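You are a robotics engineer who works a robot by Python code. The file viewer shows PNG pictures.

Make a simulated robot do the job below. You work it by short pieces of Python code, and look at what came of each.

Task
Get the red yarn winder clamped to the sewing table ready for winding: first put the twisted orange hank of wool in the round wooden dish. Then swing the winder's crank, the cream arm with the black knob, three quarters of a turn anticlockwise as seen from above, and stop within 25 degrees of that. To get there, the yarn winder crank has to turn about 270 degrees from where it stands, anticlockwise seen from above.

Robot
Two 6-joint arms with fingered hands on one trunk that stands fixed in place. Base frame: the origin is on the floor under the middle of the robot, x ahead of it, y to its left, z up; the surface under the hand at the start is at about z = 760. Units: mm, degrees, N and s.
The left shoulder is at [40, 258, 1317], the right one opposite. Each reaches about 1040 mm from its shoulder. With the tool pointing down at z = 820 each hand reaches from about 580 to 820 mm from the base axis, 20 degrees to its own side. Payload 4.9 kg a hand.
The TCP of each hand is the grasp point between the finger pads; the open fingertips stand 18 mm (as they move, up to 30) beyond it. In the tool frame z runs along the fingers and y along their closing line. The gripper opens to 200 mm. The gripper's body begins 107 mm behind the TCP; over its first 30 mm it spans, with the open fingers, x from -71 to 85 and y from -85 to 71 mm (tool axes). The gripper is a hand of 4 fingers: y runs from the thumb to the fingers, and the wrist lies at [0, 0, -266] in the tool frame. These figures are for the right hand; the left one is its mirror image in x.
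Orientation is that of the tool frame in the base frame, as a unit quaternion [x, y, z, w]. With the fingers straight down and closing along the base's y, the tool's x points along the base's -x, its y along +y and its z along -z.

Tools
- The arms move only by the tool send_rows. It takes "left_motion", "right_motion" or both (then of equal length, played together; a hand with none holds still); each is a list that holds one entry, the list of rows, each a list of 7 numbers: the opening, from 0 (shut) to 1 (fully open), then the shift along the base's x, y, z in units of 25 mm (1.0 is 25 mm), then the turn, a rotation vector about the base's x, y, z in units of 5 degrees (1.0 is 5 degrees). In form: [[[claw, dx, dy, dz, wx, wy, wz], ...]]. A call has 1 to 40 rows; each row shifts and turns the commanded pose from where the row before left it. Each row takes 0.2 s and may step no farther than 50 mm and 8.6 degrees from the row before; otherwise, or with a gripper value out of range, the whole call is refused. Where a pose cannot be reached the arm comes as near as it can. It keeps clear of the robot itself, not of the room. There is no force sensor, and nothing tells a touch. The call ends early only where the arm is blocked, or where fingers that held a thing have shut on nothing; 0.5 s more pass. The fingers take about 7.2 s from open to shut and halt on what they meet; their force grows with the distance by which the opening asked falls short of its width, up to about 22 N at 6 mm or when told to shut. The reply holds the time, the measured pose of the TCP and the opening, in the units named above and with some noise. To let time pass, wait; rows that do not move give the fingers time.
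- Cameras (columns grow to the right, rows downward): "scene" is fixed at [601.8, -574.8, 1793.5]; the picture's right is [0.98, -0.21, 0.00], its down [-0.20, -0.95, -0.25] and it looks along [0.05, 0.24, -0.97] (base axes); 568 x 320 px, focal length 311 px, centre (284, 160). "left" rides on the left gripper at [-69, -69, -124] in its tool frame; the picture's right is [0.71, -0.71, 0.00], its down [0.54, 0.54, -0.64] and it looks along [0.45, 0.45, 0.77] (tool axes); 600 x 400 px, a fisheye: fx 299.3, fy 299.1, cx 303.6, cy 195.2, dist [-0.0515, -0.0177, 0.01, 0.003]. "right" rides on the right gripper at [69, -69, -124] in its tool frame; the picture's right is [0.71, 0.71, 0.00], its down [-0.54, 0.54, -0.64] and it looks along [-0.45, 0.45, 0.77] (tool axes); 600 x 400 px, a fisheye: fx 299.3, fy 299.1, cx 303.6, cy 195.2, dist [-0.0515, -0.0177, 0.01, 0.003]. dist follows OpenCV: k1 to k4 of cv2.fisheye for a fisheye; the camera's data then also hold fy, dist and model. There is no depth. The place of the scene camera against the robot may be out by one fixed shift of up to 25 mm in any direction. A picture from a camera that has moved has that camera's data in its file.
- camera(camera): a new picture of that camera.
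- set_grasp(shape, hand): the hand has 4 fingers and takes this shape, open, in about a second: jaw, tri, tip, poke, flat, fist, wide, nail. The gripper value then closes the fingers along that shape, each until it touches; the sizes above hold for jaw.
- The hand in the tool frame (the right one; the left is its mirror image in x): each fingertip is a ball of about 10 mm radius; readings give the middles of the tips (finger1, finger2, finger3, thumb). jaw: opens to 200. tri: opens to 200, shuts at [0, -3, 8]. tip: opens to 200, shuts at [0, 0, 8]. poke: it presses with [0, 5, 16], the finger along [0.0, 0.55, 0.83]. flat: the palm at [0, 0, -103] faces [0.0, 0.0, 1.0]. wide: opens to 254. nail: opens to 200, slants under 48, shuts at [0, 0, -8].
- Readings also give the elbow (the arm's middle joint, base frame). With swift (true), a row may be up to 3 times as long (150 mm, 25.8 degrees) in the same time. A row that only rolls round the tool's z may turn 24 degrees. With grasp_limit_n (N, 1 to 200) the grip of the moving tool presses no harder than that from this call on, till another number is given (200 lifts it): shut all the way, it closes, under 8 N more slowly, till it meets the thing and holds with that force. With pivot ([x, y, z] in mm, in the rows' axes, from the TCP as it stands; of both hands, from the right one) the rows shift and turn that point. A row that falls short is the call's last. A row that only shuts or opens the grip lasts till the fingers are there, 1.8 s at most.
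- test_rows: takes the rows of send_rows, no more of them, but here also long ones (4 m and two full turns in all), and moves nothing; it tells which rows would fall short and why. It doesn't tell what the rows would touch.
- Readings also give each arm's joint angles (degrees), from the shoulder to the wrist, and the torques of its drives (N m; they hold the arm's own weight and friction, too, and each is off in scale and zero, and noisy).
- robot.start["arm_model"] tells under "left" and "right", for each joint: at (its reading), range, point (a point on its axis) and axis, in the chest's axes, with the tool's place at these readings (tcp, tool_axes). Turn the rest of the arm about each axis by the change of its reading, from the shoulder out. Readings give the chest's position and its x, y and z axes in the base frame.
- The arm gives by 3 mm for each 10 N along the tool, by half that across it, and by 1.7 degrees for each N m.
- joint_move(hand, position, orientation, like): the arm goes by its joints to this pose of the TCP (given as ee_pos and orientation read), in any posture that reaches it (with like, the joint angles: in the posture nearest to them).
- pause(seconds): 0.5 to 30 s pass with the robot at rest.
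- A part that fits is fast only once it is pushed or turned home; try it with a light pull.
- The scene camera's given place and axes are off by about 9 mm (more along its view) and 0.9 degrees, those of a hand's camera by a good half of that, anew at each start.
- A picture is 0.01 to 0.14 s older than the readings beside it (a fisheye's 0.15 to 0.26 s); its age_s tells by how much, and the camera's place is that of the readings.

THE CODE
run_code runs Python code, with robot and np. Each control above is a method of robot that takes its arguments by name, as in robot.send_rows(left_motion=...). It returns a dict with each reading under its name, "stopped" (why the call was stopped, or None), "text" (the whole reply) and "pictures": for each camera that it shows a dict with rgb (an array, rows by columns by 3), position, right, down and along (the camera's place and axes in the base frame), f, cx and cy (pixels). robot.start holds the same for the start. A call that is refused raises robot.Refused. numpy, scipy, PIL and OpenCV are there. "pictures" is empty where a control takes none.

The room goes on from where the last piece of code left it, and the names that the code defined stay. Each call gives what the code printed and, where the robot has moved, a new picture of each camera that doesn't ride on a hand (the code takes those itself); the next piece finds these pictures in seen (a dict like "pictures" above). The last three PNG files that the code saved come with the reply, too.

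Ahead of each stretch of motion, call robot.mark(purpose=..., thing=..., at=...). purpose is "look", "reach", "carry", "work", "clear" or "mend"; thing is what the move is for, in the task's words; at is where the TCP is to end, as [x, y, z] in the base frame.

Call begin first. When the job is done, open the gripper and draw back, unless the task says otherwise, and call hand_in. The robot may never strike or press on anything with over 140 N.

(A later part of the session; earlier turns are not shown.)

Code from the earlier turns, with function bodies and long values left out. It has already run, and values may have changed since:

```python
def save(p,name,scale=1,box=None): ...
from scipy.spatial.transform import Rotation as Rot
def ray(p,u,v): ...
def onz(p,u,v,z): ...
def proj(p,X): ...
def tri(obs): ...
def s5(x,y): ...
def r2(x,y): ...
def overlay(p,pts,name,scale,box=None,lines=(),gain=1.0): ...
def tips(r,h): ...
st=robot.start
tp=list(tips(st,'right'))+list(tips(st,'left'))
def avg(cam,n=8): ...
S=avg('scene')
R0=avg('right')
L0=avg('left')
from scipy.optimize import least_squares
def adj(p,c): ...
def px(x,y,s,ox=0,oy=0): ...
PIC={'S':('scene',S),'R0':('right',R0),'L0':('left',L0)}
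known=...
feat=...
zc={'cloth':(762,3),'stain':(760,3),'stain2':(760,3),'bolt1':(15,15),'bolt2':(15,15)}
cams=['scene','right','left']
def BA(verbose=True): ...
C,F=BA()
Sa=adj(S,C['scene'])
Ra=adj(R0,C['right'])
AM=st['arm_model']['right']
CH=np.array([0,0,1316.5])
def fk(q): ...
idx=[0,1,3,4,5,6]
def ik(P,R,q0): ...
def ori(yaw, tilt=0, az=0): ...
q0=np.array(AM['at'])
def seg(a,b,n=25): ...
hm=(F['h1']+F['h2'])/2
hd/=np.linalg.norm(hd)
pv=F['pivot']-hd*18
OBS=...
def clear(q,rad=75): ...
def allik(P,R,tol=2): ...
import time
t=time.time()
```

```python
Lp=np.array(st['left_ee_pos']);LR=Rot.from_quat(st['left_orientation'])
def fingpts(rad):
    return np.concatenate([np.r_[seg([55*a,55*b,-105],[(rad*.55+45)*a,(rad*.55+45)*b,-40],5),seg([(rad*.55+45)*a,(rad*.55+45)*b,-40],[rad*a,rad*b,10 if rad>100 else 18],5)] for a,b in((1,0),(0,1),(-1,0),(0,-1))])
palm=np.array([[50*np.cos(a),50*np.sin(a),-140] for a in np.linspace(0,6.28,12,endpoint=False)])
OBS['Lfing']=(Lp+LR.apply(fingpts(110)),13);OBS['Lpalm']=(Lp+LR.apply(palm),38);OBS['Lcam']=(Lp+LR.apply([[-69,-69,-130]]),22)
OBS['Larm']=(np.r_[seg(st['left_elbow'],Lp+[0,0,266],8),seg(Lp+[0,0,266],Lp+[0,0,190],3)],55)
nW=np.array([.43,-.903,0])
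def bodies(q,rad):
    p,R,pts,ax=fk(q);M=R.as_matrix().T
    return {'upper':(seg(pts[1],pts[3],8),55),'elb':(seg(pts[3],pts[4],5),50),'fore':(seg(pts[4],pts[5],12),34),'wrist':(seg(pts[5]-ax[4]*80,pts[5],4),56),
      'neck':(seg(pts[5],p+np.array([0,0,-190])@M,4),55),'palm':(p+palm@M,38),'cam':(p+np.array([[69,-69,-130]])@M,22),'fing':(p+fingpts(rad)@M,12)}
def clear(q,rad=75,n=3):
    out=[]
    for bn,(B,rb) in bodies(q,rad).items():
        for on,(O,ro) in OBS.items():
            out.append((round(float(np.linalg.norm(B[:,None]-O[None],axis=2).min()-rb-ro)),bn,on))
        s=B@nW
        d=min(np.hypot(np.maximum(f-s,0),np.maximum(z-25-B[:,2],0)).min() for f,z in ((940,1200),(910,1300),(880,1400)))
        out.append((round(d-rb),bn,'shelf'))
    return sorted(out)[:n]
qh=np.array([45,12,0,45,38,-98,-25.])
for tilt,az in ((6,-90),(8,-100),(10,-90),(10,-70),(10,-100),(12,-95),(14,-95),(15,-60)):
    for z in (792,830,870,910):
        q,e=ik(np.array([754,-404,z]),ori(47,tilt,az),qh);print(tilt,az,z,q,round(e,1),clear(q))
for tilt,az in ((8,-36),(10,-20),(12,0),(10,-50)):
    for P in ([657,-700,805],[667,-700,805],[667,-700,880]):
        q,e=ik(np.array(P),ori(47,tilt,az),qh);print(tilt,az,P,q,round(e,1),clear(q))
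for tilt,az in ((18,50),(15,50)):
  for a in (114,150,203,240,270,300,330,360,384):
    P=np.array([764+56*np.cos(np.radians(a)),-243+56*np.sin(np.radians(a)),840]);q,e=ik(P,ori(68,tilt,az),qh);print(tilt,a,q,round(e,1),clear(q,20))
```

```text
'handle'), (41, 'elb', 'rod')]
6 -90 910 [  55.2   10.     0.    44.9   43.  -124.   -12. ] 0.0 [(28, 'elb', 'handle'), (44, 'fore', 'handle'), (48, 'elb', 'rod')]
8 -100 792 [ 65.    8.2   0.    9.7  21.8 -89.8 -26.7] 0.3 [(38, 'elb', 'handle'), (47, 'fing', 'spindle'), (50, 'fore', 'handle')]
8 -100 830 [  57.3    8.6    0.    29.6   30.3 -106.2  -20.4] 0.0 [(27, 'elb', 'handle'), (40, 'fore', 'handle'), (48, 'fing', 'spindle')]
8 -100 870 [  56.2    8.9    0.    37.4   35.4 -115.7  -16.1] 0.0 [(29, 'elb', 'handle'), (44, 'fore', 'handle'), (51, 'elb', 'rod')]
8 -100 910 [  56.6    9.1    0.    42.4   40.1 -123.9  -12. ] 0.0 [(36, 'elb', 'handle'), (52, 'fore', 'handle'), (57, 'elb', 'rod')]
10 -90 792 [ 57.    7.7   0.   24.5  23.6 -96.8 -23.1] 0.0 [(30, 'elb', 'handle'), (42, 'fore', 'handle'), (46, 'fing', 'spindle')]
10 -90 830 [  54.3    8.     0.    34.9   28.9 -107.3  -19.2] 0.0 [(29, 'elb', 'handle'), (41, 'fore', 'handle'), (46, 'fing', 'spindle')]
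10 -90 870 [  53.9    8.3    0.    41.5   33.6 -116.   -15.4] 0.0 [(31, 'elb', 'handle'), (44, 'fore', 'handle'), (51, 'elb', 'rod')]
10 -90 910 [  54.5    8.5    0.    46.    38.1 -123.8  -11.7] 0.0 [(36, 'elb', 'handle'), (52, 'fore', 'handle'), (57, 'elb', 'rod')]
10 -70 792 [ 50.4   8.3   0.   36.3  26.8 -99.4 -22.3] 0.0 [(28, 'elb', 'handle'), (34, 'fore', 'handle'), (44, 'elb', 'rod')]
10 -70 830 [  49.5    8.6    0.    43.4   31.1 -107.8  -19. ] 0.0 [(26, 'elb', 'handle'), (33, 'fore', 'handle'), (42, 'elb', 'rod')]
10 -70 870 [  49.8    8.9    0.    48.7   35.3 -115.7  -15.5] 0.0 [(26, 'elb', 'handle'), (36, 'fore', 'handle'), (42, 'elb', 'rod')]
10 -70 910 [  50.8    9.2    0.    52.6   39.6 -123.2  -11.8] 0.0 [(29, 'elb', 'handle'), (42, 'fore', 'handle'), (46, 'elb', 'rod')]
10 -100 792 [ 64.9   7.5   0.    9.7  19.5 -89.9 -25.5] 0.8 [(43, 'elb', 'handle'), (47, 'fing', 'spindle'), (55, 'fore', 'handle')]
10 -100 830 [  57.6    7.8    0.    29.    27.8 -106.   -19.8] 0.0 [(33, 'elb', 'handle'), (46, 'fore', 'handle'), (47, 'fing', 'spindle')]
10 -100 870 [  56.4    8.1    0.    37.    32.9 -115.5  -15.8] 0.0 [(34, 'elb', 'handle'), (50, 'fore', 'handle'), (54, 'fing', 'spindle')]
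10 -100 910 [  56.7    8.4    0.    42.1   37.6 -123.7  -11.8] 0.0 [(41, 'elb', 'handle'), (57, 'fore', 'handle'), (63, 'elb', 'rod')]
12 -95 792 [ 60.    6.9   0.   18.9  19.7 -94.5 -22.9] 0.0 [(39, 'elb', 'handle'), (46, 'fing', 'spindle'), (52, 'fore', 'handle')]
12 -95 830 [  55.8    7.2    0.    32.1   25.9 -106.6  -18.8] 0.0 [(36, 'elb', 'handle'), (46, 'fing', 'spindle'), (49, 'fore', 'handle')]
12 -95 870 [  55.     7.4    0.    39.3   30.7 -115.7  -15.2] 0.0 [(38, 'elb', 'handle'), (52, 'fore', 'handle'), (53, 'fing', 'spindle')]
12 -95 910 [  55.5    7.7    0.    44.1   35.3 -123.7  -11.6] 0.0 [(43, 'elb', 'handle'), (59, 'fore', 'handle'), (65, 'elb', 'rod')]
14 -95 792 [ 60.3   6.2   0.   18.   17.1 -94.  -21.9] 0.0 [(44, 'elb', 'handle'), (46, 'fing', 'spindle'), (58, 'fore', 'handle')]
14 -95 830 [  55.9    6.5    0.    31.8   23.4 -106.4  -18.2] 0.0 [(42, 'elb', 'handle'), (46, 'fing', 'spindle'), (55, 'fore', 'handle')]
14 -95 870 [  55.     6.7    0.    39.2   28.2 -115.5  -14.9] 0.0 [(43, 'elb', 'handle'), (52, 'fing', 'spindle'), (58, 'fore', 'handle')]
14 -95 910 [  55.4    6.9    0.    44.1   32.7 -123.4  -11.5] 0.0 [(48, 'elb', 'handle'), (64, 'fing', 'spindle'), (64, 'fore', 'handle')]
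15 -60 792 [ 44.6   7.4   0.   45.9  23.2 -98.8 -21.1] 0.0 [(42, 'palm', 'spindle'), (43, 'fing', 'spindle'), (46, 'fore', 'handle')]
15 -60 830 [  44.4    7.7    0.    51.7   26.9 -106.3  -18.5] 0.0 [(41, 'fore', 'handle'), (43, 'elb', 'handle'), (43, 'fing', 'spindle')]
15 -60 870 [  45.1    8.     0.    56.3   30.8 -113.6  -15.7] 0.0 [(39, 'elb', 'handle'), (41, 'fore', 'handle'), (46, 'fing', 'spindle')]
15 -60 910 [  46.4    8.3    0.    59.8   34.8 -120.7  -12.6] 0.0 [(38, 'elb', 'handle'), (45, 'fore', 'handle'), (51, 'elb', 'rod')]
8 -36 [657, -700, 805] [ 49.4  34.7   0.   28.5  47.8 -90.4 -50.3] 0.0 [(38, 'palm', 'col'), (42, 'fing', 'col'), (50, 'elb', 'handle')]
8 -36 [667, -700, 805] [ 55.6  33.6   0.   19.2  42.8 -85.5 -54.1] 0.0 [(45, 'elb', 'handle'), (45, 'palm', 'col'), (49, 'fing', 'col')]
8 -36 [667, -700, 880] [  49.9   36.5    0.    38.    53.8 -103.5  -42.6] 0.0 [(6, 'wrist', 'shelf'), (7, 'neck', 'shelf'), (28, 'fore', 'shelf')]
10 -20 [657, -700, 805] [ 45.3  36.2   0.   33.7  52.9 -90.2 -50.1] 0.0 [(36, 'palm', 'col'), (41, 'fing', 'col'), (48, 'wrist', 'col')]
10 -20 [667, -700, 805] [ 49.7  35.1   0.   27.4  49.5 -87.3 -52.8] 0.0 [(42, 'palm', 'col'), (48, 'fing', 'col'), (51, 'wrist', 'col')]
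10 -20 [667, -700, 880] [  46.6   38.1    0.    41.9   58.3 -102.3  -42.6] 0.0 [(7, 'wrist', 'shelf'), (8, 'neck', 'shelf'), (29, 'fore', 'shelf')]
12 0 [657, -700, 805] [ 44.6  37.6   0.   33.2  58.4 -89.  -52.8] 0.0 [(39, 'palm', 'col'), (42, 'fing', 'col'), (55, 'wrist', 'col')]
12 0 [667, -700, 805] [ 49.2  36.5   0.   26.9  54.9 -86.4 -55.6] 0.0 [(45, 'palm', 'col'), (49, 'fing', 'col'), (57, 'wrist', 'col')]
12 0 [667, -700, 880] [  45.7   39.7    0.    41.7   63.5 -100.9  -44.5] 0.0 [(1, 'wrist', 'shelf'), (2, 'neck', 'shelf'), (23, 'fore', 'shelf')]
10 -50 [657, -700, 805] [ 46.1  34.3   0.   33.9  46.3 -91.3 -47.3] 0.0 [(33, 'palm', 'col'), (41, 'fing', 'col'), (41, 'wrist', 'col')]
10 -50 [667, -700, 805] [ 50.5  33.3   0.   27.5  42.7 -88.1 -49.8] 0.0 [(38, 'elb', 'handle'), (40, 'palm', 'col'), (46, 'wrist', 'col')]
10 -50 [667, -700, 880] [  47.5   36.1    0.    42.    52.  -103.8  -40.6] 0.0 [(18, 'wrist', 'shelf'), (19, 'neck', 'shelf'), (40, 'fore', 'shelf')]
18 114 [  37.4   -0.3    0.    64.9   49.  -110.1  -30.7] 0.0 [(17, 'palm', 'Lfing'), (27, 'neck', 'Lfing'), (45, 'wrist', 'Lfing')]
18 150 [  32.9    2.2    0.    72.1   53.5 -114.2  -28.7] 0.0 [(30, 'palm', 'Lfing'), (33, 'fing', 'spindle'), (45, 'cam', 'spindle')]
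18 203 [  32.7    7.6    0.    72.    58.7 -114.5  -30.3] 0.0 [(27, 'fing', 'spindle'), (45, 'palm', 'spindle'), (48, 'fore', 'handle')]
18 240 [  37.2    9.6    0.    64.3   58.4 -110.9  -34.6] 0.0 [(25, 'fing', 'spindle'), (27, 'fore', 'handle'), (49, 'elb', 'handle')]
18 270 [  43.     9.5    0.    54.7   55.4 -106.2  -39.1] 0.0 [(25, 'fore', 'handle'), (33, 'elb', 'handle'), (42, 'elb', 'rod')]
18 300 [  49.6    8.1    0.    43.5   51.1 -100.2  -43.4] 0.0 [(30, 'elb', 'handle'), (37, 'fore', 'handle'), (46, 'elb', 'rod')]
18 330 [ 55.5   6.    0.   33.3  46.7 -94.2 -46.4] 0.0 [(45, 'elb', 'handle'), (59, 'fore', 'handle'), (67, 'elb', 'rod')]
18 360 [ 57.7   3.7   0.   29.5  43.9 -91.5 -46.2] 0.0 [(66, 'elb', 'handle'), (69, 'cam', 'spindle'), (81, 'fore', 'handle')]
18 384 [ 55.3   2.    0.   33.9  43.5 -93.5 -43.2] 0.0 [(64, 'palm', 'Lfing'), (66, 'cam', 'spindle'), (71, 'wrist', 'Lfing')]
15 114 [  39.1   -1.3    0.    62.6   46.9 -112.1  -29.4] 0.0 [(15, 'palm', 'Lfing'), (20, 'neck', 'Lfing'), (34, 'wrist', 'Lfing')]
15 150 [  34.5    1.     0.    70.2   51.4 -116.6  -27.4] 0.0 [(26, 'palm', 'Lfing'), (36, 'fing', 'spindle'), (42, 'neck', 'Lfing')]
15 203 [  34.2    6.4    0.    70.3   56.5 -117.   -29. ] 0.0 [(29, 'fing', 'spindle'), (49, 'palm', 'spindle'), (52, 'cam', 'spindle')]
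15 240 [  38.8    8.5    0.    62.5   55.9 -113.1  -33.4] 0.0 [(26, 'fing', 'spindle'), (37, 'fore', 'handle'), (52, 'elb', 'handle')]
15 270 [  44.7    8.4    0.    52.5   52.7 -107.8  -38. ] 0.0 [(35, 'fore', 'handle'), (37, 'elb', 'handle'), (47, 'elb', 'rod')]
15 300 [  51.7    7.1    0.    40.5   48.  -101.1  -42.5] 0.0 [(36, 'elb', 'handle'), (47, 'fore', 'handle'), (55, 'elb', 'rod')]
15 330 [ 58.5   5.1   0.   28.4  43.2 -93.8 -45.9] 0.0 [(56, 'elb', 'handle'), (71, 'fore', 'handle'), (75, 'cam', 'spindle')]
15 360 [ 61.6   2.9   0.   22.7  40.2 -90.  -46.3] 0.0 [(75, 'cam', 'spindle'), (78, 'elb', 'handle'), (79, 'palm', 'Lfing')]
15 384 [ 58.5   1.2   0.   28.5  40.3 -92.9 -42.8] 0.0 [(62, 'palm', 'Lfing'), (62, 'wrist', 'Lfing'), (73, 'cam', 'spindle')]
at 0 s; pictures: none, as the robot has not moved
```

```python
from scipy.interpolate import BSpline
PT=np.array(AM['point']);AX=np.array(AM['axis']);AT=np.array(AM['at'])
def fkv(Q):
    N=len(Q);Rm=np.tile(np.eye(3),(N,1,1));t=np.zeros((N,3));pts=[];axs=[]
    for i in range(7):
        pts.append(Rm@PT[i]+t+CH);axs.append(Rm@AX[i])
        if i==2: continue
        Ri=Rot.from_rotvec(np.radians(Q[:,i]-AT[i])[:,None]*AX[i]/np.linalg.norm(AX[i])).as_matrix()
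        t=np.einsum('nij,nj->ni',Rm,PT[i]-Ri@PT[i])+t;Rm=Rm@Ri
    return Rm@np.array(AM['tcp'])+t+CH,Rm@np.array(AM['tool_axes']).T,np.stack(pts,1),np.stack(axs,1)
def clearv(Q,rads,names=None):
    p,R,pts,ax=fkv(Q)
    sg=lambda a,b,n: np.linspace(a,b,n).transpose(1,0,2)
    T=lambda X: p[:,None]+np.einsum('nij,nkj->nki',R,np.broadcast_to(X,(len(Q),)+X.shape[-2:]))
    fp=fingpts(0)[None]+(fingpts(100)-fingpts(0))[None]*rads[:,None,None]/100
    Bs=[(sg(pts[:,1],pts[:,3],4),55),(sg(pts[:,3],pts[:,4],4),50),(sg(pts[:,4],pts[:,5],8),34),(sg(pts[:,5]-ax[:,4]*80,pts[:,5],2),56),(T(np.array([[0,0,-190.]])),55),(T(palm),38),(T(np.array([[69,-69,-130.]])),22),(T(fp),12)]
    B=np.concatenate([b for b,r in Bs],1);rb=np.concatenate([[r]*b.shape[1] for b,r in Bs])
    out=[]
    from scipy.spatial.distance import cdist
    for on,(O,ro) in OBS.items():
        if len(O)==25:O=O[::3]
        out.append((cdist(B.reshape(-1,3),O).min(1).reshape(B.shape[:2])-rb-ro).min(1))
    s=B@nW
    out.append((np.min([np.hypot(np.maximum(f-s,0),np.maximum(z-25-B[...,2],0))+np.minimum(np.maximum(f-s,z-25-B[...,2]),0) for f,z in ((940,1200),(910,1300),(880,1400))],0)-rb).min(1))
    return np.array(out).T,p,R
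Rh=ori(47,12,-85)
Phov=np.array([752,-392,895.])
qb,e=ik(Phov,Rh,qh);print(qb,e,clear(qb))
nc=8;kn=np.r_[[0]*3,np.linspace(0,1,nc-2),[1]*3];N=37
Bm=BSpline(kn,np.eye(nc),3)(np.linspace(0,1,N))
rads=np.maximum(110-np.arange(N)*2.5,70)
def ctrl(x):
    c=np.zeros((nc,7));c[0]=q0;c[-1]=qb;c[1:-1,idx]=x.reshape(-1,6);return c
print(list(OBS))
thr=np.tile([55,55,55,40,70,70,70,70,80.],(N,1))
thr[:,:2]=np.minimum(thr[:,:2],(12+np.arange(N)*8)[:,None]); thr[-5:,:2]=36
def cost(x):
    Q=Bm@ctrl(x);c,p,R=clearv(Q,rads);r=Rot.from_matrix(R)
    dp=np.diff(p,axis=0);dr=np.degrees((r[1:]*r[:-1].inv()).as_rotvec())
    return np.r_[dp.ravel()/25,dr.ravel()/6,np.diff(Q,axis=0).ravel()/8,np.diff(dp,axis=0).ravel()/8,np.maximum(thr-c,0).ravel()/3]
x0=np.linspace(q0,qb,nc)[1:-1][:,idx].copy(); x0[:,2]=[110,110,108,100,85,60]; x0[:,0]+=8
o=least_squares(cost,x0.ravel(),max_nfev=60)
cp=ctrl(o.x);Q=Bm@cp;c,p,R=clearv(Q,rads);r=Rot.from_matrix(R)
for i in range(N): print(i,Q[i],p[i].round(),(R[i][:,2]*10).round(),c[i].round()[[0,1,2,4,7,8]],round(np.degrees((r[i]*r[max(i-1,0)].inv()).magnitude()),1))
```

```text
[  51.9    6.9    0.    48.6   34.4 -122.   -11.5] 1.4201139638707158e-12 [(43, 'elb', 'handle'), (51, 'fing', 'spindle'), (57, 'fore', 'handle')]
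['handle', 'rod', 'col', 'spindle', 'Lfing', 'Lpalm', 'Lcam', 'Larm']
0 [  -8.4  106.7    0.   106.7 -103.8   92.2  108. ] [ 471. -536. 1071.] [  0.   0. -10.] [ 10.  27.  59. 315. 394. 141.] 0.0
1 [ -6.  108.8   0.  107.  -93.1  87.2 103.6] [ 487. -498. 1101.] [  1.   1. -10.] [ 19.  55. 100. 279. 363. 143.] 9.4
2 [ -5.1 111.4   0.  107.5 -83.2  81.1  99.2] [ 502. -465. 1125.] [  1.   2. -10.] [ 27.  56.  99. 252. 327. 149.] 8.5
3 [ -5.4 114.2   0.  107.9 -73.8  74.3  94.6] [ 518. -436. 1143.] [ 2.  3. -9.] [ 39.  54. 107. 232. 294. 157.] 7.7
4 [ -6.5 117.    0.  108.5 -65.1  66.8  89.7] [ 534. -410. 1154.] [ 2.  4. -9.] [ 49.  56. 122. 215. 268. 164.] 7.2
5 [ -8.2 119.6   0.  109.2 -56.8  59.   84.5] [ 551. -387. 1160.] [ 3.  4. -9.] [ 53.  62. 141. 200. 246. 172.] 6.8
6 [-10.1 121.9   0.  110.  -48.9  51.1  78.9] [ 568. -367. 1163.] [ 3.  4. -8.] [ 55.  73. 163. 185. 226. 181.] 6.6
7 [-11.9 123.5   0.  111.  -41.4  43.4  72.7] [ 584. -349. 1164.] [ 4.  5. -8.] [ 62.  84. 187. 171. 210. 189.] 6.5
8 [-13.4 124.3   0.  112.2 -34.2  36.   65.9] [ 598. -334. 1165.] [ 5.  5. -7.] [ 69.  92. 208. 158. 195. 198.] 6.5
9 [-14.4 124.3   0.  113.6 -27.3  28.9  58.7] [ 610. -322. 1167.] [ 5.  5. -7.] [ 73.  96. 211. 148. 183. 207.] 6.3
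10 [-15.  123.9   0.  115.1 -20.6  22.3  51.5] [ 620. -313. 1170.] [ 6.  5. -6.] [ 78.  94. 208. 140. 174. 217.] 5.9
11 [-15.4 123.2   0.  116.8 -14.4  16.1  44.7] [ 628. -307. 1174.] [ 6.  5. -6.] [ 76.  93. 208. 133. 167. 224.] 5.2
12 [-15.5 122.4   0.  118.5  -8.5  10.3  38.7] [ 633. -304. 1176.] [ 7.  5. -5.] [ 74.  93. 208. 128. 162. 232.] 4.4
13 [-15.5 121.7   0.  120.2  -3.1   4.8  33.8] [ 637. -302. 1178.] [ 7.  5. -5.] [ 73.  92. 209. 124. 159. 234.] 3.6
14 [-15.4 121.4   0.  122.    1.9  -0.3  30.4] [ 638. -301. 1179.] [ 7.  4. -5.] [ 70.  90. 210. 121. 157. 237.] 2.8
15 [-15.3 121.5   0.  123.8   6.4  -5.1  28.9] [ 638. -301. 1178.] [ 8.  4. -5.] [ 68.  87. 212. 118. 157. 241.] 2.5
16 [-15.1 122.    0.  125.5  10.5  -9.6  29.1] [ 636. -301. 1177.] [ 8.  4. -5.] [ 65.  83. 214. 118. 158. 246.] 2.8
17 [-14.8 122.4   0.  127.1  14.3 -14.1  30.1] [ 634. -303. 1176.] [ 8.  3. -5.] [ 63.  79. 217. 118. 158. 251.] 3.2
18 [-14.2 122.3   0.  128.7  17.9 -18.7  31.4] [ 632. -306. 1177.] [ 8.  3. -5.] [ 62.  77. 221. 120. 159. 255.] 3.5
19 [-13.3 121.3   0.  130.3  21.5 -23.7  32.3] [ 630. -313. 1181.] [ 8.  2. -5.] [ 64.  76. 224. 126. 162. 254.] 3.8
20 [-12.  118.9   0.  131.7  25.2 -29.3  31.9] [ 629. -322. 1186.] [ 9.  2. -4.] [ 66.  77. 226. 136. 167. 250.] 4.0
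21 [-10.3 114.7   0.  133.1  29.1 -35.6  29.7] [ 627. -334. 1194.] [ 9.  1. -4.] [ 69.  78. 228. 149. 176. 243.] 4.1
22 [ -7.9 108.3   0.  134.3  33.3 -42.8  25. ] [ 625. -349. 1202.] [ 9.  1. -4.] [ 72.  80. 228. 164. 188. 234.] 4.0
23 [ -4.9  99.7   0.  135.4  37.9 -51.   17.7] [ 622. -364. 1207.] [ 9.  0. -4.] [ 76.  83. 228. 178. 201. 226.] 3.7
24 [ -1.4  89.4   0.  136.   42.4 -59.9   8.7] [ 620. -376. 1209.] [ 9. -0. -4.] [ 78.  85. 227. 188. 213. 231.] 3.2
25 [  2.5  78.    0.  135.9  46.7 -69.3  -0.9] [ 619. -385. 1207.] [ 9. -1. -4.] [ 76.  87. 227. 193. 222. 233.] 2.8
26 [  6.7  66.1   0.  135.   50.4 -79.  -10.3] [ 622. -389. 1201.] [ 9. -1. -4.] [ 72.  87. 226. 191. 226. 230.] 2.7
27 [ 11.2  54.4   0.  132.9  53.2 -88.8 -18.5] [ 629. -390. 1191.] [ 9. -1. -5.] [ 69.  86. 223. 184. 223. 230.] 3.1
28 [ 15.8  43.3   0.  129.4  54.9 -98.4 -24.5] [ 643. -388. 1177.] [ 9. -1. -5.] [ 70.  83. 219. 174. 217. 233.] 3.8
29 [  20.5   33.5    0.   124.3   55.1 -107.6  -27.4] [ 660. -388. 1157.] [ 8. -1. -6.] [ 69.  80. 210. 164. 211. 232.] 5.1
30 [  25.1   25.3    0.   117.5   53.7 -116.1  -26.9] [ 680. -391. 1130.] [ 7. -1. -7.] [ 59.  78. 197. 155. 210. 230.] 7.2
31 [  29.7   18.8    0.   109.2   51.2 -123.3  -23.8] [ 699. -394. 1098.] [ 6. -2. -8.] [ 53.  78. 182. 148. 206. 227.] 8.9
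32 [  34.3   13.8    0.    99.3   47.8 -128.8  -19.4] [ 716. -396. 1062.] [ 5. -2. -8.] [ 50.  65. 171. 147. 197. 223.] 9.8
33 [  38.8   10.2    0.    88.2   44.  -132.   -14.9] [ 729. -396. 1025.] [ 4. -2. -9.] [ 54.  61. 164. 129. 195. 220.] 9.7
34 [  43.2    7.9    0.    75.9   40.3 -132.3  -11.3] [ 740. -395.  986.] [ 2. -3. -9.] [ 54.  63. 162. 121. 175. 229.] 8.9
35 [  47.6    6.8    0.    62.7   36.9 -129.1   -9.8] [ 747. -394.  943.] [  1.  -2. -10.] [ 50.  65. 163. 120. 172. 228.] 7.4
36 [  51.9    6.9    0.    48.6   34.4 -122.   -11.5] [ 752. -392.  895.] [  0.  -2. -10.] [ 43.  63. 168. 126. 190. 238.] 5.8
at 0 s; pictures: none, as the robot has not moved
```

```python
for z in (800,900,1000): print('chair top',onz(Sa,*px(105,675,3),z))
thr[:,:2]=np.minimum(65,(12+np.arange(N)*20))[:,None]; thr[-7:,:2]=np.array([60,55,52,50,46,42,36])[:,None]
def cost(x):
    Q=Bm@ctrl(x);c,p,R=clearv(Q,rads);r=Rot.from_matrix(R)
    dp=np.diff(p,axis=0);dr=np.degrees((r[1:]*r[:-1].inv()).as_rotvec())
    return np.r_[dp.ravel()/25,dr.ravel()/5,np.diff(Q,axis=0).ravel()/12,np.diff(dp,axis=0).ravel()/8,np.maximum(thr-c,0).ravel()/3,dp[0,:2]/3]
o=least_squares(cost,o.x,max_nfev=60)
cp=ctrl(o.x);Q=Bm@cp;c,p,R=clearv(Q,rads);r=Rot.from_matrix(R)
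for i in range(N): print(i,Q[i],p[i].round(),(R[i][:,2]*10).round(),c[i].round()[[0,1,2,4,7,8]],round(np.degrees((r[i]*r[max(i-1,0)].inv()).magnitude()),1))
def rows_of(P,Rs,g):
    g=np.broadcast_to(g,(len(P)-1,))
    return [[float(g[i])]+((np.array(P[i+1])-P[i])/25).tolist()+(np.degrees((Rs[i+1]*Rs[i].inv()).as_rotvec())/5).tolist() for i in range(len(P)-1)]
def resample(cp,n):
    u=np.linspace(0,1,1000);Qf=BSpline(kn,cp,3)(u);p,R,_,_=fkv(Qf);r=Rot.from_matrix(R)
    d=np.max([np.linalg.norm(np.diff(p,axis=0),axis=1)/36,np.degrees((r[1:]*r[:-1].inv()).magnitude())/7.5,np.abs(np.diff(Qf,axis=0)).max(1)/11],0)
    s=np.r_[0,np.cumsum(d)]
    return BSpline(kn,cp,3)(np.interp(np.linspace(0,s[-1],n+1),s,u))
for n in (32,36,40):
    Qs=resample(cp,n);p,R,_,_=fkv(Qs);rows=rows_of(p,Rot.from_matrix(R),.6)
    print(n,np.linalg.norm(np.array(rows)[:,4:],axis=1).max()*5,robot.test_rows(right_motion=[rows])['text'])
```

```text
chair top [-127.3 -348.6  800. ]
chair top [ -53.  -370.3  900. ]
chair top [  21.3 -391.9 1000. ]
0 [  -8.4  106.7    0.   106.7 -103.8   92.2  108. ] [ 471. -536. 1071.] [  0.   0. -10.] [ 10.  27.  59. 315. 394. 141.] 0.0
1 [ -5.3 107.7   0.  102.4 -97.3  96.2 106.5] [ 474. -537. 1109.] [ -0.   1. -10.] [ 30.  52.  89. 319. 394. 112.] 7.8
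2 [ -3.3 108.8   0.   99.6 -91.2  96.9 105.7] [ 482. -531. 1139.] [  0.   2. -10.] [ 53.  84. 116. 317. 389.  96.] 5.9
3 [ -2.3 109.9   0.   97.9 -85.3  94.8 105.5] [ 495. -522. 1161.] [  1.   2. -10.] [ 65.  87. 139. 313. 374.  88.] 4.8
4 [ -2.1 111.    0.   97.2 -79.6  90.6 105.7] [ 511. -512. 1177.] [ 1.  3. -9.] [ 74.  88. 148. 306. 357.  86.] 4.5
5 [ -2.7 112.3   0.   97.2 -73.8  84.8 105.9] [ 529. -499. 1186.] [ 2.  3. -9.] [ 80.  89. 143. 297. 340.  88.] 4.6
6 [ -3.8 113.8   0.   97.6 -67.8  78.  106. ] [ 549. -485. 1192.] [ 3.  4. -9.] [ 82.  90. 140. 285. 322.  93.] 4.6
7 [ -5.4 115.4   0.   98.3 -61.6  70.7 105.8] [ 568. -468. 1195.] [ 3.  4. -9.] [ 82.  95. 141. 273. 303.  99.] 4.5
8 [ -7.3 117.1   0.   99.1 -54.9  63.4 105. ] [ 587. -451. 1197.] [ 4.  4. -8.] [ 86. 100. 147. 260. 284. 106.] 4.3
9 [ -9.4 118.9   0.   99.9 -47.7  56.3 103.6] [ 604. -435. 1198.] [ 4.  4. -8.] [ 94. 108. 158. 248. 266. 113.] 4.0
10 [-11.5 120.6   0.  100.8 -40.1  49.4 101.5] [ 621. -418. 1198.] [ 5.  5. -7.] [ 97. 121. 172. 237. 250. 121.] 3.9
11 [-13.5 122.    0.  101.9 -32.1  42.5  98.6] [ 636. -403. 1197.] [ 5.  5. -7.] [106. 132. 187. 221. 235. 130.] 3.9
12 [-15.2 122.9   0.  103.2 -23.8  35.9  94.9] [ 649. -389. 1196.] [ 6.  5. -7.] [112. 124. 196. 201. 223. 139.] 4.0
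13 [-16.5 123.1   0.  104.9 -15.2  29.2  90.3] [ 660. -377. 1195.] [ 6.  5. -6.] [102. 113. 203. 183. 213. 150.] 4.1
14 [-17.2 122.5   0.  107.   -6.3  22.7  84.9] [ 668. -368. 1194.] [ 7.  5. -5.] [ 90. 104. 210. 170. 207. 163.] 4.3
15 [-17.2 120.8   0.  109.5   2.8  16.2  78.4] [ 673. -362. 1195.] [ 7.  5. -5.] [ 80.  97. 215. 161. 204. 179.] 4.3
16 [-16.4 118.    0.  112.5  12.    9.6  71.2] [ 674. -357. 1196.] [ 8.  5. -4.] [ 72.  91. 220. 155. 203. 194.] 4.2
17 [-15.  114.1   0.  115.6  21.    2.7  63.5] [ 671. -354. 1197.] [ 8.  4. -4.] [ 68.  88. 220. 151. 202. 206.] 3.9
18 [-12.9 109.2   0.  118.8  29.7  -4.5  55.6] [ 666. -352. 1197.] [ 8.  4. -4.] [ 65.  85. 220. 148. 203. 212.] 3.4
19 [-10.4 103.4   0.  121.8  37.9 -12.4  47.8] [ 660. -350. 1196.] [ 9.  4. -4.] [ 65.  84. 220. 147. 202. 214.] 2.8
20 [ -7.4  96.7   0.  124.5  45.2 -21.   40.5] [ 653. -348. 1193.] [ 9.  3. -4.] [ 67.  85. 219. 144. 203. 220.] 2.3
21 [ -4.2  89.1   0.  126.6  51.6 -30.4  33.9] [ 646. -345. 1189.] [ 9.  3. -4.] [ 70.  86. 218. 142. 202. 232.] 2.0
22 [ -0.6  80.6   0.  127.9  56.8 -41.   28.3] [ 642. -343. 1184.] [ 9.  3. -4.] [ 72.  87. 215. 139. 201. 244.] 2.2
23 [  3.1  71.5   0.  128.5  60.7 -52.5  23.9] [ 640. -343. 1176.] [ 9.  2. -4.] [ 71.  88. 212. 136. 200. 247.] 2.6
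24 [  6.9  62.    0.  128.1  63.4 -64.6  20.5] [ 642. -343. 1166.] [ 9.  2. -5.] [ 67.  86. 208. 133. 199. 249.] 3.1
25 [ 10.8  52.6   0.  126.9  64.9 -76.8  17.8] [ 647. -343. 1154.] [ 8.  2. -5.] [ 65.  85. 203. 129. 199. 251.] 3.5
26 [ 14.7  43.4   0.  124.8  65.5 -88.6  15.6] [ 654. -342. 1140.] [ 8.  1. -6.] [ 65.  86. 199. 126. 198. 252.] 4.0
27 [ 18.4  34.8   0.  121.7  65.  -99.7  13.7] [ 664. -341. 1124.] [ 8.  1. -6.] [ 65.  88. 195. 122. 196. 254.] 4.6
28 [  22.1   27.2    0.   117.8   63.7 -109.6   12. ] [ 675. -340. 1105.] [ 7.  1. -7.] [ 65.  91. 192. 118. 191. 258.] 5.3
29 [  25.5   20.8    0.   112.9   61.5 -117.8   10.2] [ 686. -339. 1084.] [ 7.  0. -8.] [ 65.  90. 189. 116. 190. 262.] 5.9
30 [  28.7   15.9    0.   107.1   58.7 -124.1    8.1] [ 697. -340. 1060.] [ 6. -0. -8.] [ 60.  82. 185. 117. 182. 260.] 6.5
31 [  31.8   12.3    0.   100.2   55.3 -128.4    5.7] [ 708. -345. 1034.] [ 5. -1. -9.] [ 60.  75. 180. 117. 177. 257.] 6.8
32 [  35.     9.8    0.    92.3   51.4 -130.8    3.1] [ 719. -352. 1006.] [ 4. -1. -9.] [ 62.  71. 174. 105. 179. 257.] 6.9
33 [  38.4    8.2    0.    83.2   47.2 -131.3    0. ] [ 729. -361.  978.] [ 3. -1. -9.] [ 60.  67. 170. 102. 179. 256.] 6.8
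34 [  42.3    7.3    0.    73.    42.9 -129.9   -3.4] [ 738. -372.  949.] [  2.  -2. -10.] [ 55.  64. 167. 106. 173. 247.] 6.4
35 [  46.7    6.9    0.    61.5   38.6 -126.8   -7.3] [ 746. -383.  921.] [  1.  -2. -10.] [ 48.  62. 166. 114. 178. 240.] 5.8
36 [  51.9    6.9    0.    48.6   34.4 -122.   -11.5] [ 752. -392.  895.] [  0.  -2. -10.] [ 43.  63. 168. 126. 190. 238.] 5.0
32 7.26958535601251 right hand would fall short: row 24, 25, 26, 27, 28, 29, 30, 31, 32 (row 24: joint 2 at its end (1 is at the shoulder); short by 11.0 mm and 3.0 degrees; another posture of the arm reaches the last pose)
right fingertips at the last pose, as now bent (base frame): [[672.0, -321.0, 871.0], [826.0, -315.0, 872.0], [832.0, -466.0, 904.0], [677.0, -472.0, 903.0]]
36 6.4618739710877815 right hand would fall short: row 27, 28, 29, 30, 31, 32, 33, 34, 35, 36 (row 27: joint 2 at its end (1 is at the shoulder); short by 11.0 mm and 3.0 degrees; another posture of the arm reaches the last pose)
right fingertips at the last pose, as now bent (base frame): [[672.0, -321.0, 871.0], [827.0, -315.0, 872.0], [832.0, -466.0, 904.0], [677.0, -472.0, 903.0]]
40 5.815681024755957 every row is in reach
right fingertips at the last pose, as now bent (base frame): [[673.0, -321.0, 871.0], [827.0, -315.0, 872.0], [832.0, -466.0, 904.0], [677.0, -472.0, 903.0]]
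at 0 s; pictures: scene
```

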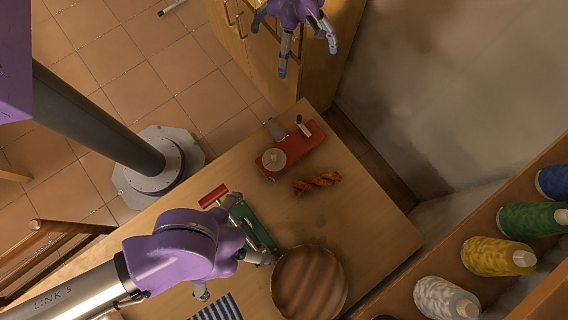

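```python
Phov=np.array([742,-380,925.]);Rhov=ori(47,14,-62)
qb,e=ik(Phov,Rhov,qh);print(qb,e,clear(qb))
def path2(x):
    qa=np.zeros(7);qa[idx]=x[:6];qm=np.zeros(7);qm[idx]=x[6:]
    u=np.linspace(0,1,9)[:,None]
    return np.r_[(1-u)**2*q0+2*u*(1-u)*qm+u*u*qa,np.linspace(qa,qb,29)[1:]]
thr=np.tile([70,70,70,50,70,70,70,70,80.],(N,1))
thr[:,:2]=np.minimum(70,(12+np.arange(N)*18))[:,None]; thr[-7:,:2]=np.array([62,58,55,52,50,48,45])[:,None]
def cost2(x):
    Q=path2(x);c,p,R=clearv(Q,rads);r=Rot.from_matrix(R)
    dp=np.diff(p,axis=0);dr=np.degrees((r[1:]*r[:-1].inv()).as_rotvec())
    return np.r_[dp.ravel()/25,dr.ravel()/5,np.maximum(thr-c,0).ravel()/3,dp[0,:2]/3,max(104-x[1],0),max(25-x[4],0),max(104-x[7],0)]
o2=least_squares(cost2,np.r_[Q[10][idx],Q[3][idx]],max_nfev=80)
Q2=path2(o2.x);c,p,R=clearv(Q2,rads);r=Rot.from_matrix(R);el=fkv(Q2)[2][:,3]
for i in range(N): print(i,Q2[i].round(),p[i].round(),(R[i][:,2]*10).round(),c[i].round()[[0,1,2,4,7,8]],round(np.degrees((r[i]*r[max(i-1,0)].inv()).magnitude()),1),el[i].round())
```

```text
[  45.4    6.5    0.    64.2   38.2 -127.9   -7.7] 2.8131646592681665e-13 [(47, 'fing', 'spindle'), (53, 'elb', 'handle'), (62, 'fore', 'handle')]
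0 [  -8.  107.    0.  107. -104.   92.  108.] [ 471. -536. 1071.] [  0.   0. -10.] [ 10.  27.  59. 315. 394. 141.] 0.0 [  88. -616. 1418.]
1 [  -9.  126.    0.  113. -100.   87.  121.] [ 477. -528. 1142.] [  0.  -3. -10.] [ 28.  53. 145. 316. 378. 157.] 15.2 [ 105. -561. 1527.]
2 [ -5. 139.   0. 121. -88.  80. 127.] [ 455. -467. 1177.] [  0.  -3. -10.] [ 47.  70. 187. 284. 323. 212.] 2.7 [  98. -502. 1595.]
3 [  2. 147.   0. 130. -69.  73. 126.] [ 400. -375. 1185.] [  0.  -1. -10.] [ 82.  91. 228. 269. 278. 305.] 9.0 [  63. -460. 1631.]
4 [ 12. 150.   0. 140. -41.  65. 119.] [ 326. -254. 1195.] [ -0.   2. -10.] [151. 158. 332. 303. 212. 403.] 19.1 [   3. -446. 1639.]
5 [ 26. 147.   0. 152.  -5.  56. 106.] [ 251. -115. 1242.] [ 0.  6. -8.] [317. 324. 497. 335. 115. 437.] 27.6 [ -69. -462. 1611.]
6 [ 44. 138.   0. 166.  38.  46.  86.] [ 176.   -8. 1328.] [ 1.  9. -4.] [417. 431. 597. 414. 103. 424.] 31.3 [-130. -506. 1540.]
7 [ 65. 124.   0. 181.  90.  35.  59.] [ 104.   27. 1372.] [ 1. 10.  0.] [438. 465. 606. 504. 134. 374.] 23.4 [-138. -566. 1435.]
8 [ 90. 105.   0. 197. 149.  24.  26.] [  75.   22. 1271.] [ 1. 10.  0.] [416. 443. 577. 492. 180. 292.] 2.7 [ -57. -618. 1349.]
9 [ 88. 102.   0. 192. 145.  18.  24.] [  61.   29. 1302.] [ 1. 10.  0.] [428. 457. 585. 519. 180. 277.] 7.3 [ -34. -624. 1351.]
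10 [ 87.  98.   0. 188. 142.  13.  23.] [  52.   33. 1336.] [ 0. 10.  0.] [427. 459. 573. 545. 187. 263.] 7.0 [ -10. -628. 1352.]
11 [ 85.  95.   0. 183. 138.   8.  22.] [  48.   33. 1371.] [ 0. 10.  0.] [421. 452. 560. 572. 198. 251.] 6.7 [  14. -630. 1352.]
12 [ 84.  91.   0. 178. 134.   2.  21.] [  49.   31. 1409.] [-0. 10.  1.] [414. 445. 547. 590. 213. 240.] 6.5 [  37. -631. 1350.]
13 [ 82.  87.   0. 173. 130.  -3.  20.] [  56.   25. 1449.] [ 0. 10.  1.] [407. 438. 532. 601. 232. 231.] 6.2 [  61. -631. 1347.]
14 [ 80.  84.   0. 169. 126.  -9.  18.] [  69.   16. 1490.] [ 0. 10.  1.] [392. 426. 511. 605. 229. 223.] 6.1 [  84. -629. 1342.]
15 [ 79.  80.   0. 164. 122. -14.  17.] [  89.    4. 1532.] [ 1. 10.  2.] [377. 411. 490. 610. 228. 216.] 6.0 [ 107. -626. 1337.]
16 [ 77.  77.   0. 159. 118. -19.  16.] [ 115.  -13. 1574.] [ 1. 10.  2.] [362. 396. 468. 611. 235. 212.] 5.9 [ 130. -622. 1330.]
17 [ 76.  73.   0. 154. 114. -25.  15.] [ 147.  -33. 1614.] [2. 9. 3.] [347. 381. 446. 608. 247. 209.] 5.9 [ 151. -616. 1322.]
18 [ 74.  70.   0. 150. 110. -30.  14.] [ 186.  -57. 1650.] [2. 9. 3.] [330. 364. 425. 604. 266. 209.] 6.0 [ 172. -608. 1313.]
19 [ 72.  66.   0. 145. 106. -36.  13.] [ 231.  -85. 1682.] [3. 9. 4.] [307. 341. 403. 599. 292. 211.] 6.1 [ 193. -600. 1302.]
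20 [ 71.  63.   0. 140. 102. -41.  11.] [ 283. -117. 1708.] [4. 8. 4.] [283. 317. 381. 592. 317. 214.] 6.3 [ 212. -590. 1291.]
21 [ 69.  59.   0. 135.  98. -47.  10.] [ 339. -151. 1724.] [5. 8. 4.] [260. 293. 360. 577. 331. 220.] 6.5 [ 230. -579. 1280.]
22 [ 68.  56.   0. 131.  94. -52.   9.] [ 399. -187. 1731.] [6. 7. 4.] [236. 269. 339. 555. 342. 229.] 6.8 [ 246. -567. 1267.]
23 [ 66.  52.   0. 126.  90. -57.   8.] [ 462. -225. 1727.] [7. 6. 4.] [212. 245. 320. 530. 347. 237.] 7.1 [ 262. -553. 1254.]
24 [ 64.  49.   0. 121.  86. -63.   7.] [ 526. -261. 1710.] [8. 5. 4.] [188. 221. 301. 503. 346. 237.] 7.5 [ 276. -539. 1240.]
25 [ 63.  45.   0. 116.  82. -68.   5.] [ 589. -296. 1681.] [8. 5. 3.] [164. 197. 284. 474. 336. 234.] 7.9 [ 289. -523. 1226.]
26 [ 61.  42.   0. 112.  78. -74.   4.] [ 648. -329. 1639.] [9. 4. 2.] [142. 175. 269. 443. 310. 220.] 8.3 [ 300. -506. 1211.]
27 [ 60.  38.   0. 107.  74. -79.   3.] [ 702. -357. 1586.] [10.  3.  1.] [121. 154. 256. 411. 276. 174.] 8.7 [ 310. -489. 1197.]
28 [ 58.  35.   0. 102.  70. -85.   2.] [ 749. -381. 1522.] [10.  2. -1.] [101. 134. 246. 374. 251. 136.] 9.1 [ 318. -470. 1182.]
29 [ 57.  31.   0.  97.  66. -90.   1.] [ 787. -398. 1450.] [10.  2. -2.] [ 85. 117. 239. 330. 235. 103.] 9.5 [ 324. -451. 1168.]
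30 [ 55.  28.   0.  93.  62. -95.  -1.] [ 813. -411. 1372.] [ 9.  1. -4.] [ 72. 104. 236. 290. 228.  79.] 10.0 [ 329. -431. 1153.]
31 [  53.   24.    0.   88.   58. -101.   -2.] [ 829. -417. 1290.] [ 8.  0. -5.] [ 62.  87. 234. 256. 233.  77.] 10.3 [ 333. -410. 1139.]
32 [  52.   21.    0.   83.   54. -106.   -3.] [ 832. -418. 1208.] [ 7. -0. -7.] [ 53.  68. 226. 221. 227. 100.] 10.7 [ 335. -389. 1126.]
33 [  50.   17.    0.   78.   50. -112.   -4.] [ 824. -414. 1128.] [ 6. -0. -8.] [ 44.  54. 218. 192. 215. 132.] 11.1 [ 335. -368. 1113.]
34 [  49.   14.    0.   74.   46. -117.   -5.] [ 805. -405. 1053.] [ 5. -1. -9.] [ 36.  45. 210. 168. 209. 160.] 11.4 [ 334. -345. 1101.]
35 [  47.   10.    0.   69.   42. -122.   -7.] [ 777. -394.  985.] [ 3. -2. -9.] [ 38.  49. 182. 136. 197. 206.] 11.7 [ 331. -323. 1090.]
36 [  45.    6.    0.   64.   38. -128.   -8.] [ 742. -380.  925.] [  1.  -2. -10.] [ 53.  66. 165. 109. 172. 245.] 12.0 [ 327. -300. 1079.]
at 0 s; pictures: none, as the robot has not moved
```

```python
def evalj(qa,qb):
    Qd=np.linspace(qa,qb,41);c,p,R=clearv(Qd,np.full(41,75.))
    d=p[-1]-p[0];t=np.clip((p-p[0])@d/(d@d),0,1);dev=np.linalg.norm(p-p[0]-t[:,None]*d,axis=1).max()
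    return c.min(0).round(),round(dev),round(min(p[0,2],p[-1,2])-p[:,2].min()),p.max(0).round(),round(np.linalg.norm(np.diff(p,axis=0),axis=1).sum())
for k in (3,6,9,12,15,18):
    for m in (25,28,30,32,35):
        print(k,m,*evalj(Q[k],Q[m]))
```

```text
3 25 [ 54.  62. 127. 210. 126. 161. 147. 195.  88.] 203 0 [ 707. -343. 1345.] 619
3 28 [ 54.  61. 123. 174. 114. 150. 129. 188.  27.] 268 0 [ 740. -340. 1357.] 770
3 30 [ 43.  62. 121. 131. 115. 143. 123. 182. -20.] 299 0 [ 756. -340. 1356.] 878
3 32 [ 12.  30. 109.  85. 105. 133. 121. 179. -75.] 328 0 [ 765. -352. 1352.] 991
3 35 [ -30.  -12.   86.   51.  114.  138.  116.  178. -148.] 392 2 [ 771. -383. 1349.] 1187
6 25 [ 63.  85. 150. 210. 126. 161. 147. 195.  93.] 194 0 [ 710. -343. 1339.] 515
6 28 [ 52.  85. 150. 174. 114. 150. 129. 188.  17.] 237 0 [ 737. -340. 1353.] 681
6 30 [ 43.  67. 129. 131. 115. 143. 123. 182. -34.] 261 0 [ 749. -340. 1356.] 808
6 32 [ 11.  29.  99.  85. 105. 133. 121. 179. -84.] 300 1 [ 754. -352. 1359.] 948
6 35 [ -29.  -12.   75.   51.  114.  138.  116.  178. -163.] 394 2 [ 760. -383. 1370.] 1197
9 25 [ 59.  83. 170. 210. 126. 161. 147. 195. 100.] 151 0 [ 710. -343. 1310.] 405
9 28 [ 42.  77. 147. 174. 114. 150. 129. 188.  18.] 196 0 [ 731. -340. 1326.] 601
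9 30 [ 41.  67. 111. 131. 115. 143. 123. 182. -42.] 243 1 [ 737. -340. 1334.] 757
9 32 [  9.  29.  80.  85. 105. 133. 121. 179. -83.] 306 3 [ 739. -352. 1345.] 931
9 35 [ -28.  -13.   54.   51.  114.  138.  116.  178. -169.] 430 6 [ 748. -383. 1371.] 1235
12 25 [ 51.  75. 181. 210. 126. 161. 147. 195. 107.] 110 0 [ 708. -343. 1269.] 321
12 28 [ 29.  64. 129. 174. 114. 150. 129. 188.  17.] 190 1 [ 725. -340. 1286.] 544
12 30 [ 28.  67.  92. 130. 115. 143. 123. 182. -31.] 256 4 [ 732. -340. 1298.] 720
12 32 [  8.  29.  62.  85. 105. 133. 121. 179. -80.] 333 7 [ 736. -352. 1313.] 914
12 35 [ -29.  -12.   33.   51.  114.  138.  116.  178. -164.] 471 10 [ 746. -383. 1351.] 1254
15 25 [ 43.  67. 172. 210. 126. 161. 147. 195. 125.] 93 0 [ 699. -343. 1230.] 252
15 28 [ 19.  53. 119. 174. 114. 150. 129. 188.  50.] 179 2 [ 714. -340. 1242.] 463
15 30 [ 18.  56.  82. 129. 115. 143. 123. 182.   2.] 248 6 [ 722. -340. 1253.] 634
15 32 [ 10.  31.  53.  85. 105. 133. 121. 179. -54.] 327 8 [ 729. -352. 1269.] 827
15 35 [ -30.  -11.   23.   51.  114.  138.  116.  178. -131.] 464 11 [ 746. -362. 1309.] 1170
18 25 [ 45.  66. 177. 210. 126. 159. 147. 195. 174.] 60 0 [ 675. -343. 1203.] 153
18 28 [ 18.  49. 129. 174. 114. 150. 129. 188. 118.] 132 1 [ 690. -340. 1208.] 321
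18 30 [ 12.  50.  93. 130. 115. 143. 123. 182.  70.] 192 3 [ 700. -340. 1214.] 468
18 32 [ 16.  35.  62.  85. 105. 133. 121. 179.   6.] 261 4 [ 719. -352. 1224.] 640
18 35 [-25.  -9.  31.  51. 114. 138. 116. 178. -76.] 386 6 [ 746. -352. 1252.] 954
at 0 s; pictures: none, as the robot has not moved
```

```python
def swing_rows(n,over,g=.56):
    Qs=resample(cp,n);p,R,_,_=fkv(Qs)
    p[:,1]-=over*np.exp(-((Qs[:,1]-88)/12)**2)*(np.arange(n+1)>n/3)
    return rows_of(p,Rot.from_matrix(R),g),Qs
for over in (-1,0,1,2,3,5):
    out=[]
    for n in range(29,41):
        t=robot.test_rows(right_motion=[swing_rows(n,over)[0]])['text']
        out.append('ok' if t.startswith('every') else t[t.find('(')+1:t.find('(')+18])
    print(over,out)
```

```text
-1 ['row 22: joint 2 a', 'row 23: joint 2 a', 'row 23: joint 2 a', 'row 24: joint 2 a', 'row 25: joint 2 a', 'row 26: joint 2 a', 'row 26: joint 2 a', 'row 27: joint 2 a', 'row 28: joint 2 a', 'row 29: joint 2 a', 'row 29: joint 2 a', 'row 30: joint 2 a']
0 ['row 22: joint 2 a', 'row 23: joint 2 a', 'row 23: joint 2 a', 'row 24: joint 2 a', 'row 25: joint 2 a', 'row 26: joint 2 a', 'row 26: joint 2 a', 'row 27: joint 2 a', 'row 28: joint 2 a', 'row 29: joint 2 a', 'ok', 'ok']
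1 ['ok', 'ok', 'row 23: joint 2 a', 'row 24: joint 2 a', 'ok', 'row 26: joint 2 a', 'ok', 'ok', 'row 28: joint 2 a', 'ok', 'ok', 'ok']
2 ['ok', 'ok', 'ok', 'ok', 'ok', 'ok', 'ok', 'ok', 'ok', 'ok', 'ok', 'row 21: the arm c']
3 ['ok', 'ok', 'ok', 'ok', 'ok', 'ok', 'ok', 'ok', 'ok', 'row 20: the arm c', 'ok', 'row 21: the arm c']
5 ['row 15: the arm c', 'row 16: the arm c', 'row 16: the arm c', 'row 17: the arm c', 'row 17: the arm c', 'row 18: the arm c', 'row 18: the arm c', 'row 19: the arm c', 'row 19: the arm c', 'row 20: the arm c', 'row 20: the arm c', 'row 21: the arm c']
at 0 s; pictures: scene
```

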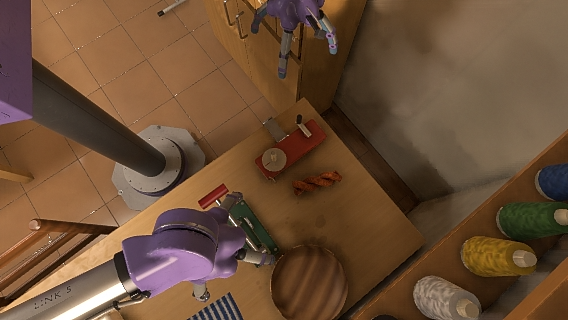

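```python
rows,Qs=swing_rows(34,2.2)
print(robot.test_rows(right_motion=[rows])['text'])
cmdP=np.array(st['right_ee_pos']);cmdR=Rot.from_quat(st['right_orientation'])
def send(rows,**kw):
    global cmdP,cmdR,last
    last=robot.send_rows(right_motion=[rows],**kw)
    for w in rows:
        cmdP=cmdP+np.array(w[1:4])*25;cmdR=Rot.from_rotvec(np.radians(np.array(w[4:])*5))*cmdR
    print('stopped:',last['stopped']);print('\n'.join(l for l in last['text'].split('\n') if not l.startswith(('left','chest')) or 'left_motion' in kw))
    print('cmd',cmdP,'err',np.array(last['right_ee_pos'])-cmdP,np.degrees((Rot.from_quat(last['right_orientation'])*cmdR.inv()).as_rotvec()))
    return last
robot.mark(purpose='reach',thing='twisted orange hank of wool',at=[752,-392,895])
send(rows)
R1=avg('right');S1=avg('scene');st1=last
overlay(adj(R1,C['right']),list(tips(last,'right'))+[[754,-404,785],[677,-405,785],[836,-400,785],F['knobtop'],F['spindle']],'r.png',3,gain=1.5)
overlay(adj(S1,C['scene']),list(tips(last,'right')),'s.png',3,gain=1.5)
```

```text
every row is in reach
right fingertips at the last pose, as now bent (base frame): [[673.0, -321.0, 871.0], [827.0, -316.0, 872.0], [832.0, -466.0, 905.0], [677.0, -473.0, 903.0]]
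stopped: stopped in row 34 (right hand): the arm was blocked; the commanded pose is now the measured one
time_s: 7.9
right_ee_pos: [698.8, -432.0, 919.1]
right_orientation: [0.312, 0.9, 0.15, 0.265]
right_grip_width: 111.3
right_shape: jaw
right_fingertips: [[64.6, 0.0, 8.2], [0.2, 65.7, 7.9], [-64.6, 0.4, 8.1], [-0.4, -66.2, 8.5]]
right_joint angles: [-56.3, 147.8, 0.0, 93.8, -72.4, -7.0, 173.6]
right_joint torques: [25.43, 8.54, -0.53, -6.56, -0.11, -0.98, 0.08]
right_elbow: [321.4, -459.9, 1467.9]
right joints allow a turn about the tool's z of: [0.0, 0.0]
stopped in row 34 (right hand): the arm was blocked; the commanded pose is now the measured one
cmd [ 751.1 -393.3  894.9] err [-52.3 -38.7  24.2] [ 16.5 -33.5   8.3]
at 8 s; pictures: scene, r.png, s.png
```

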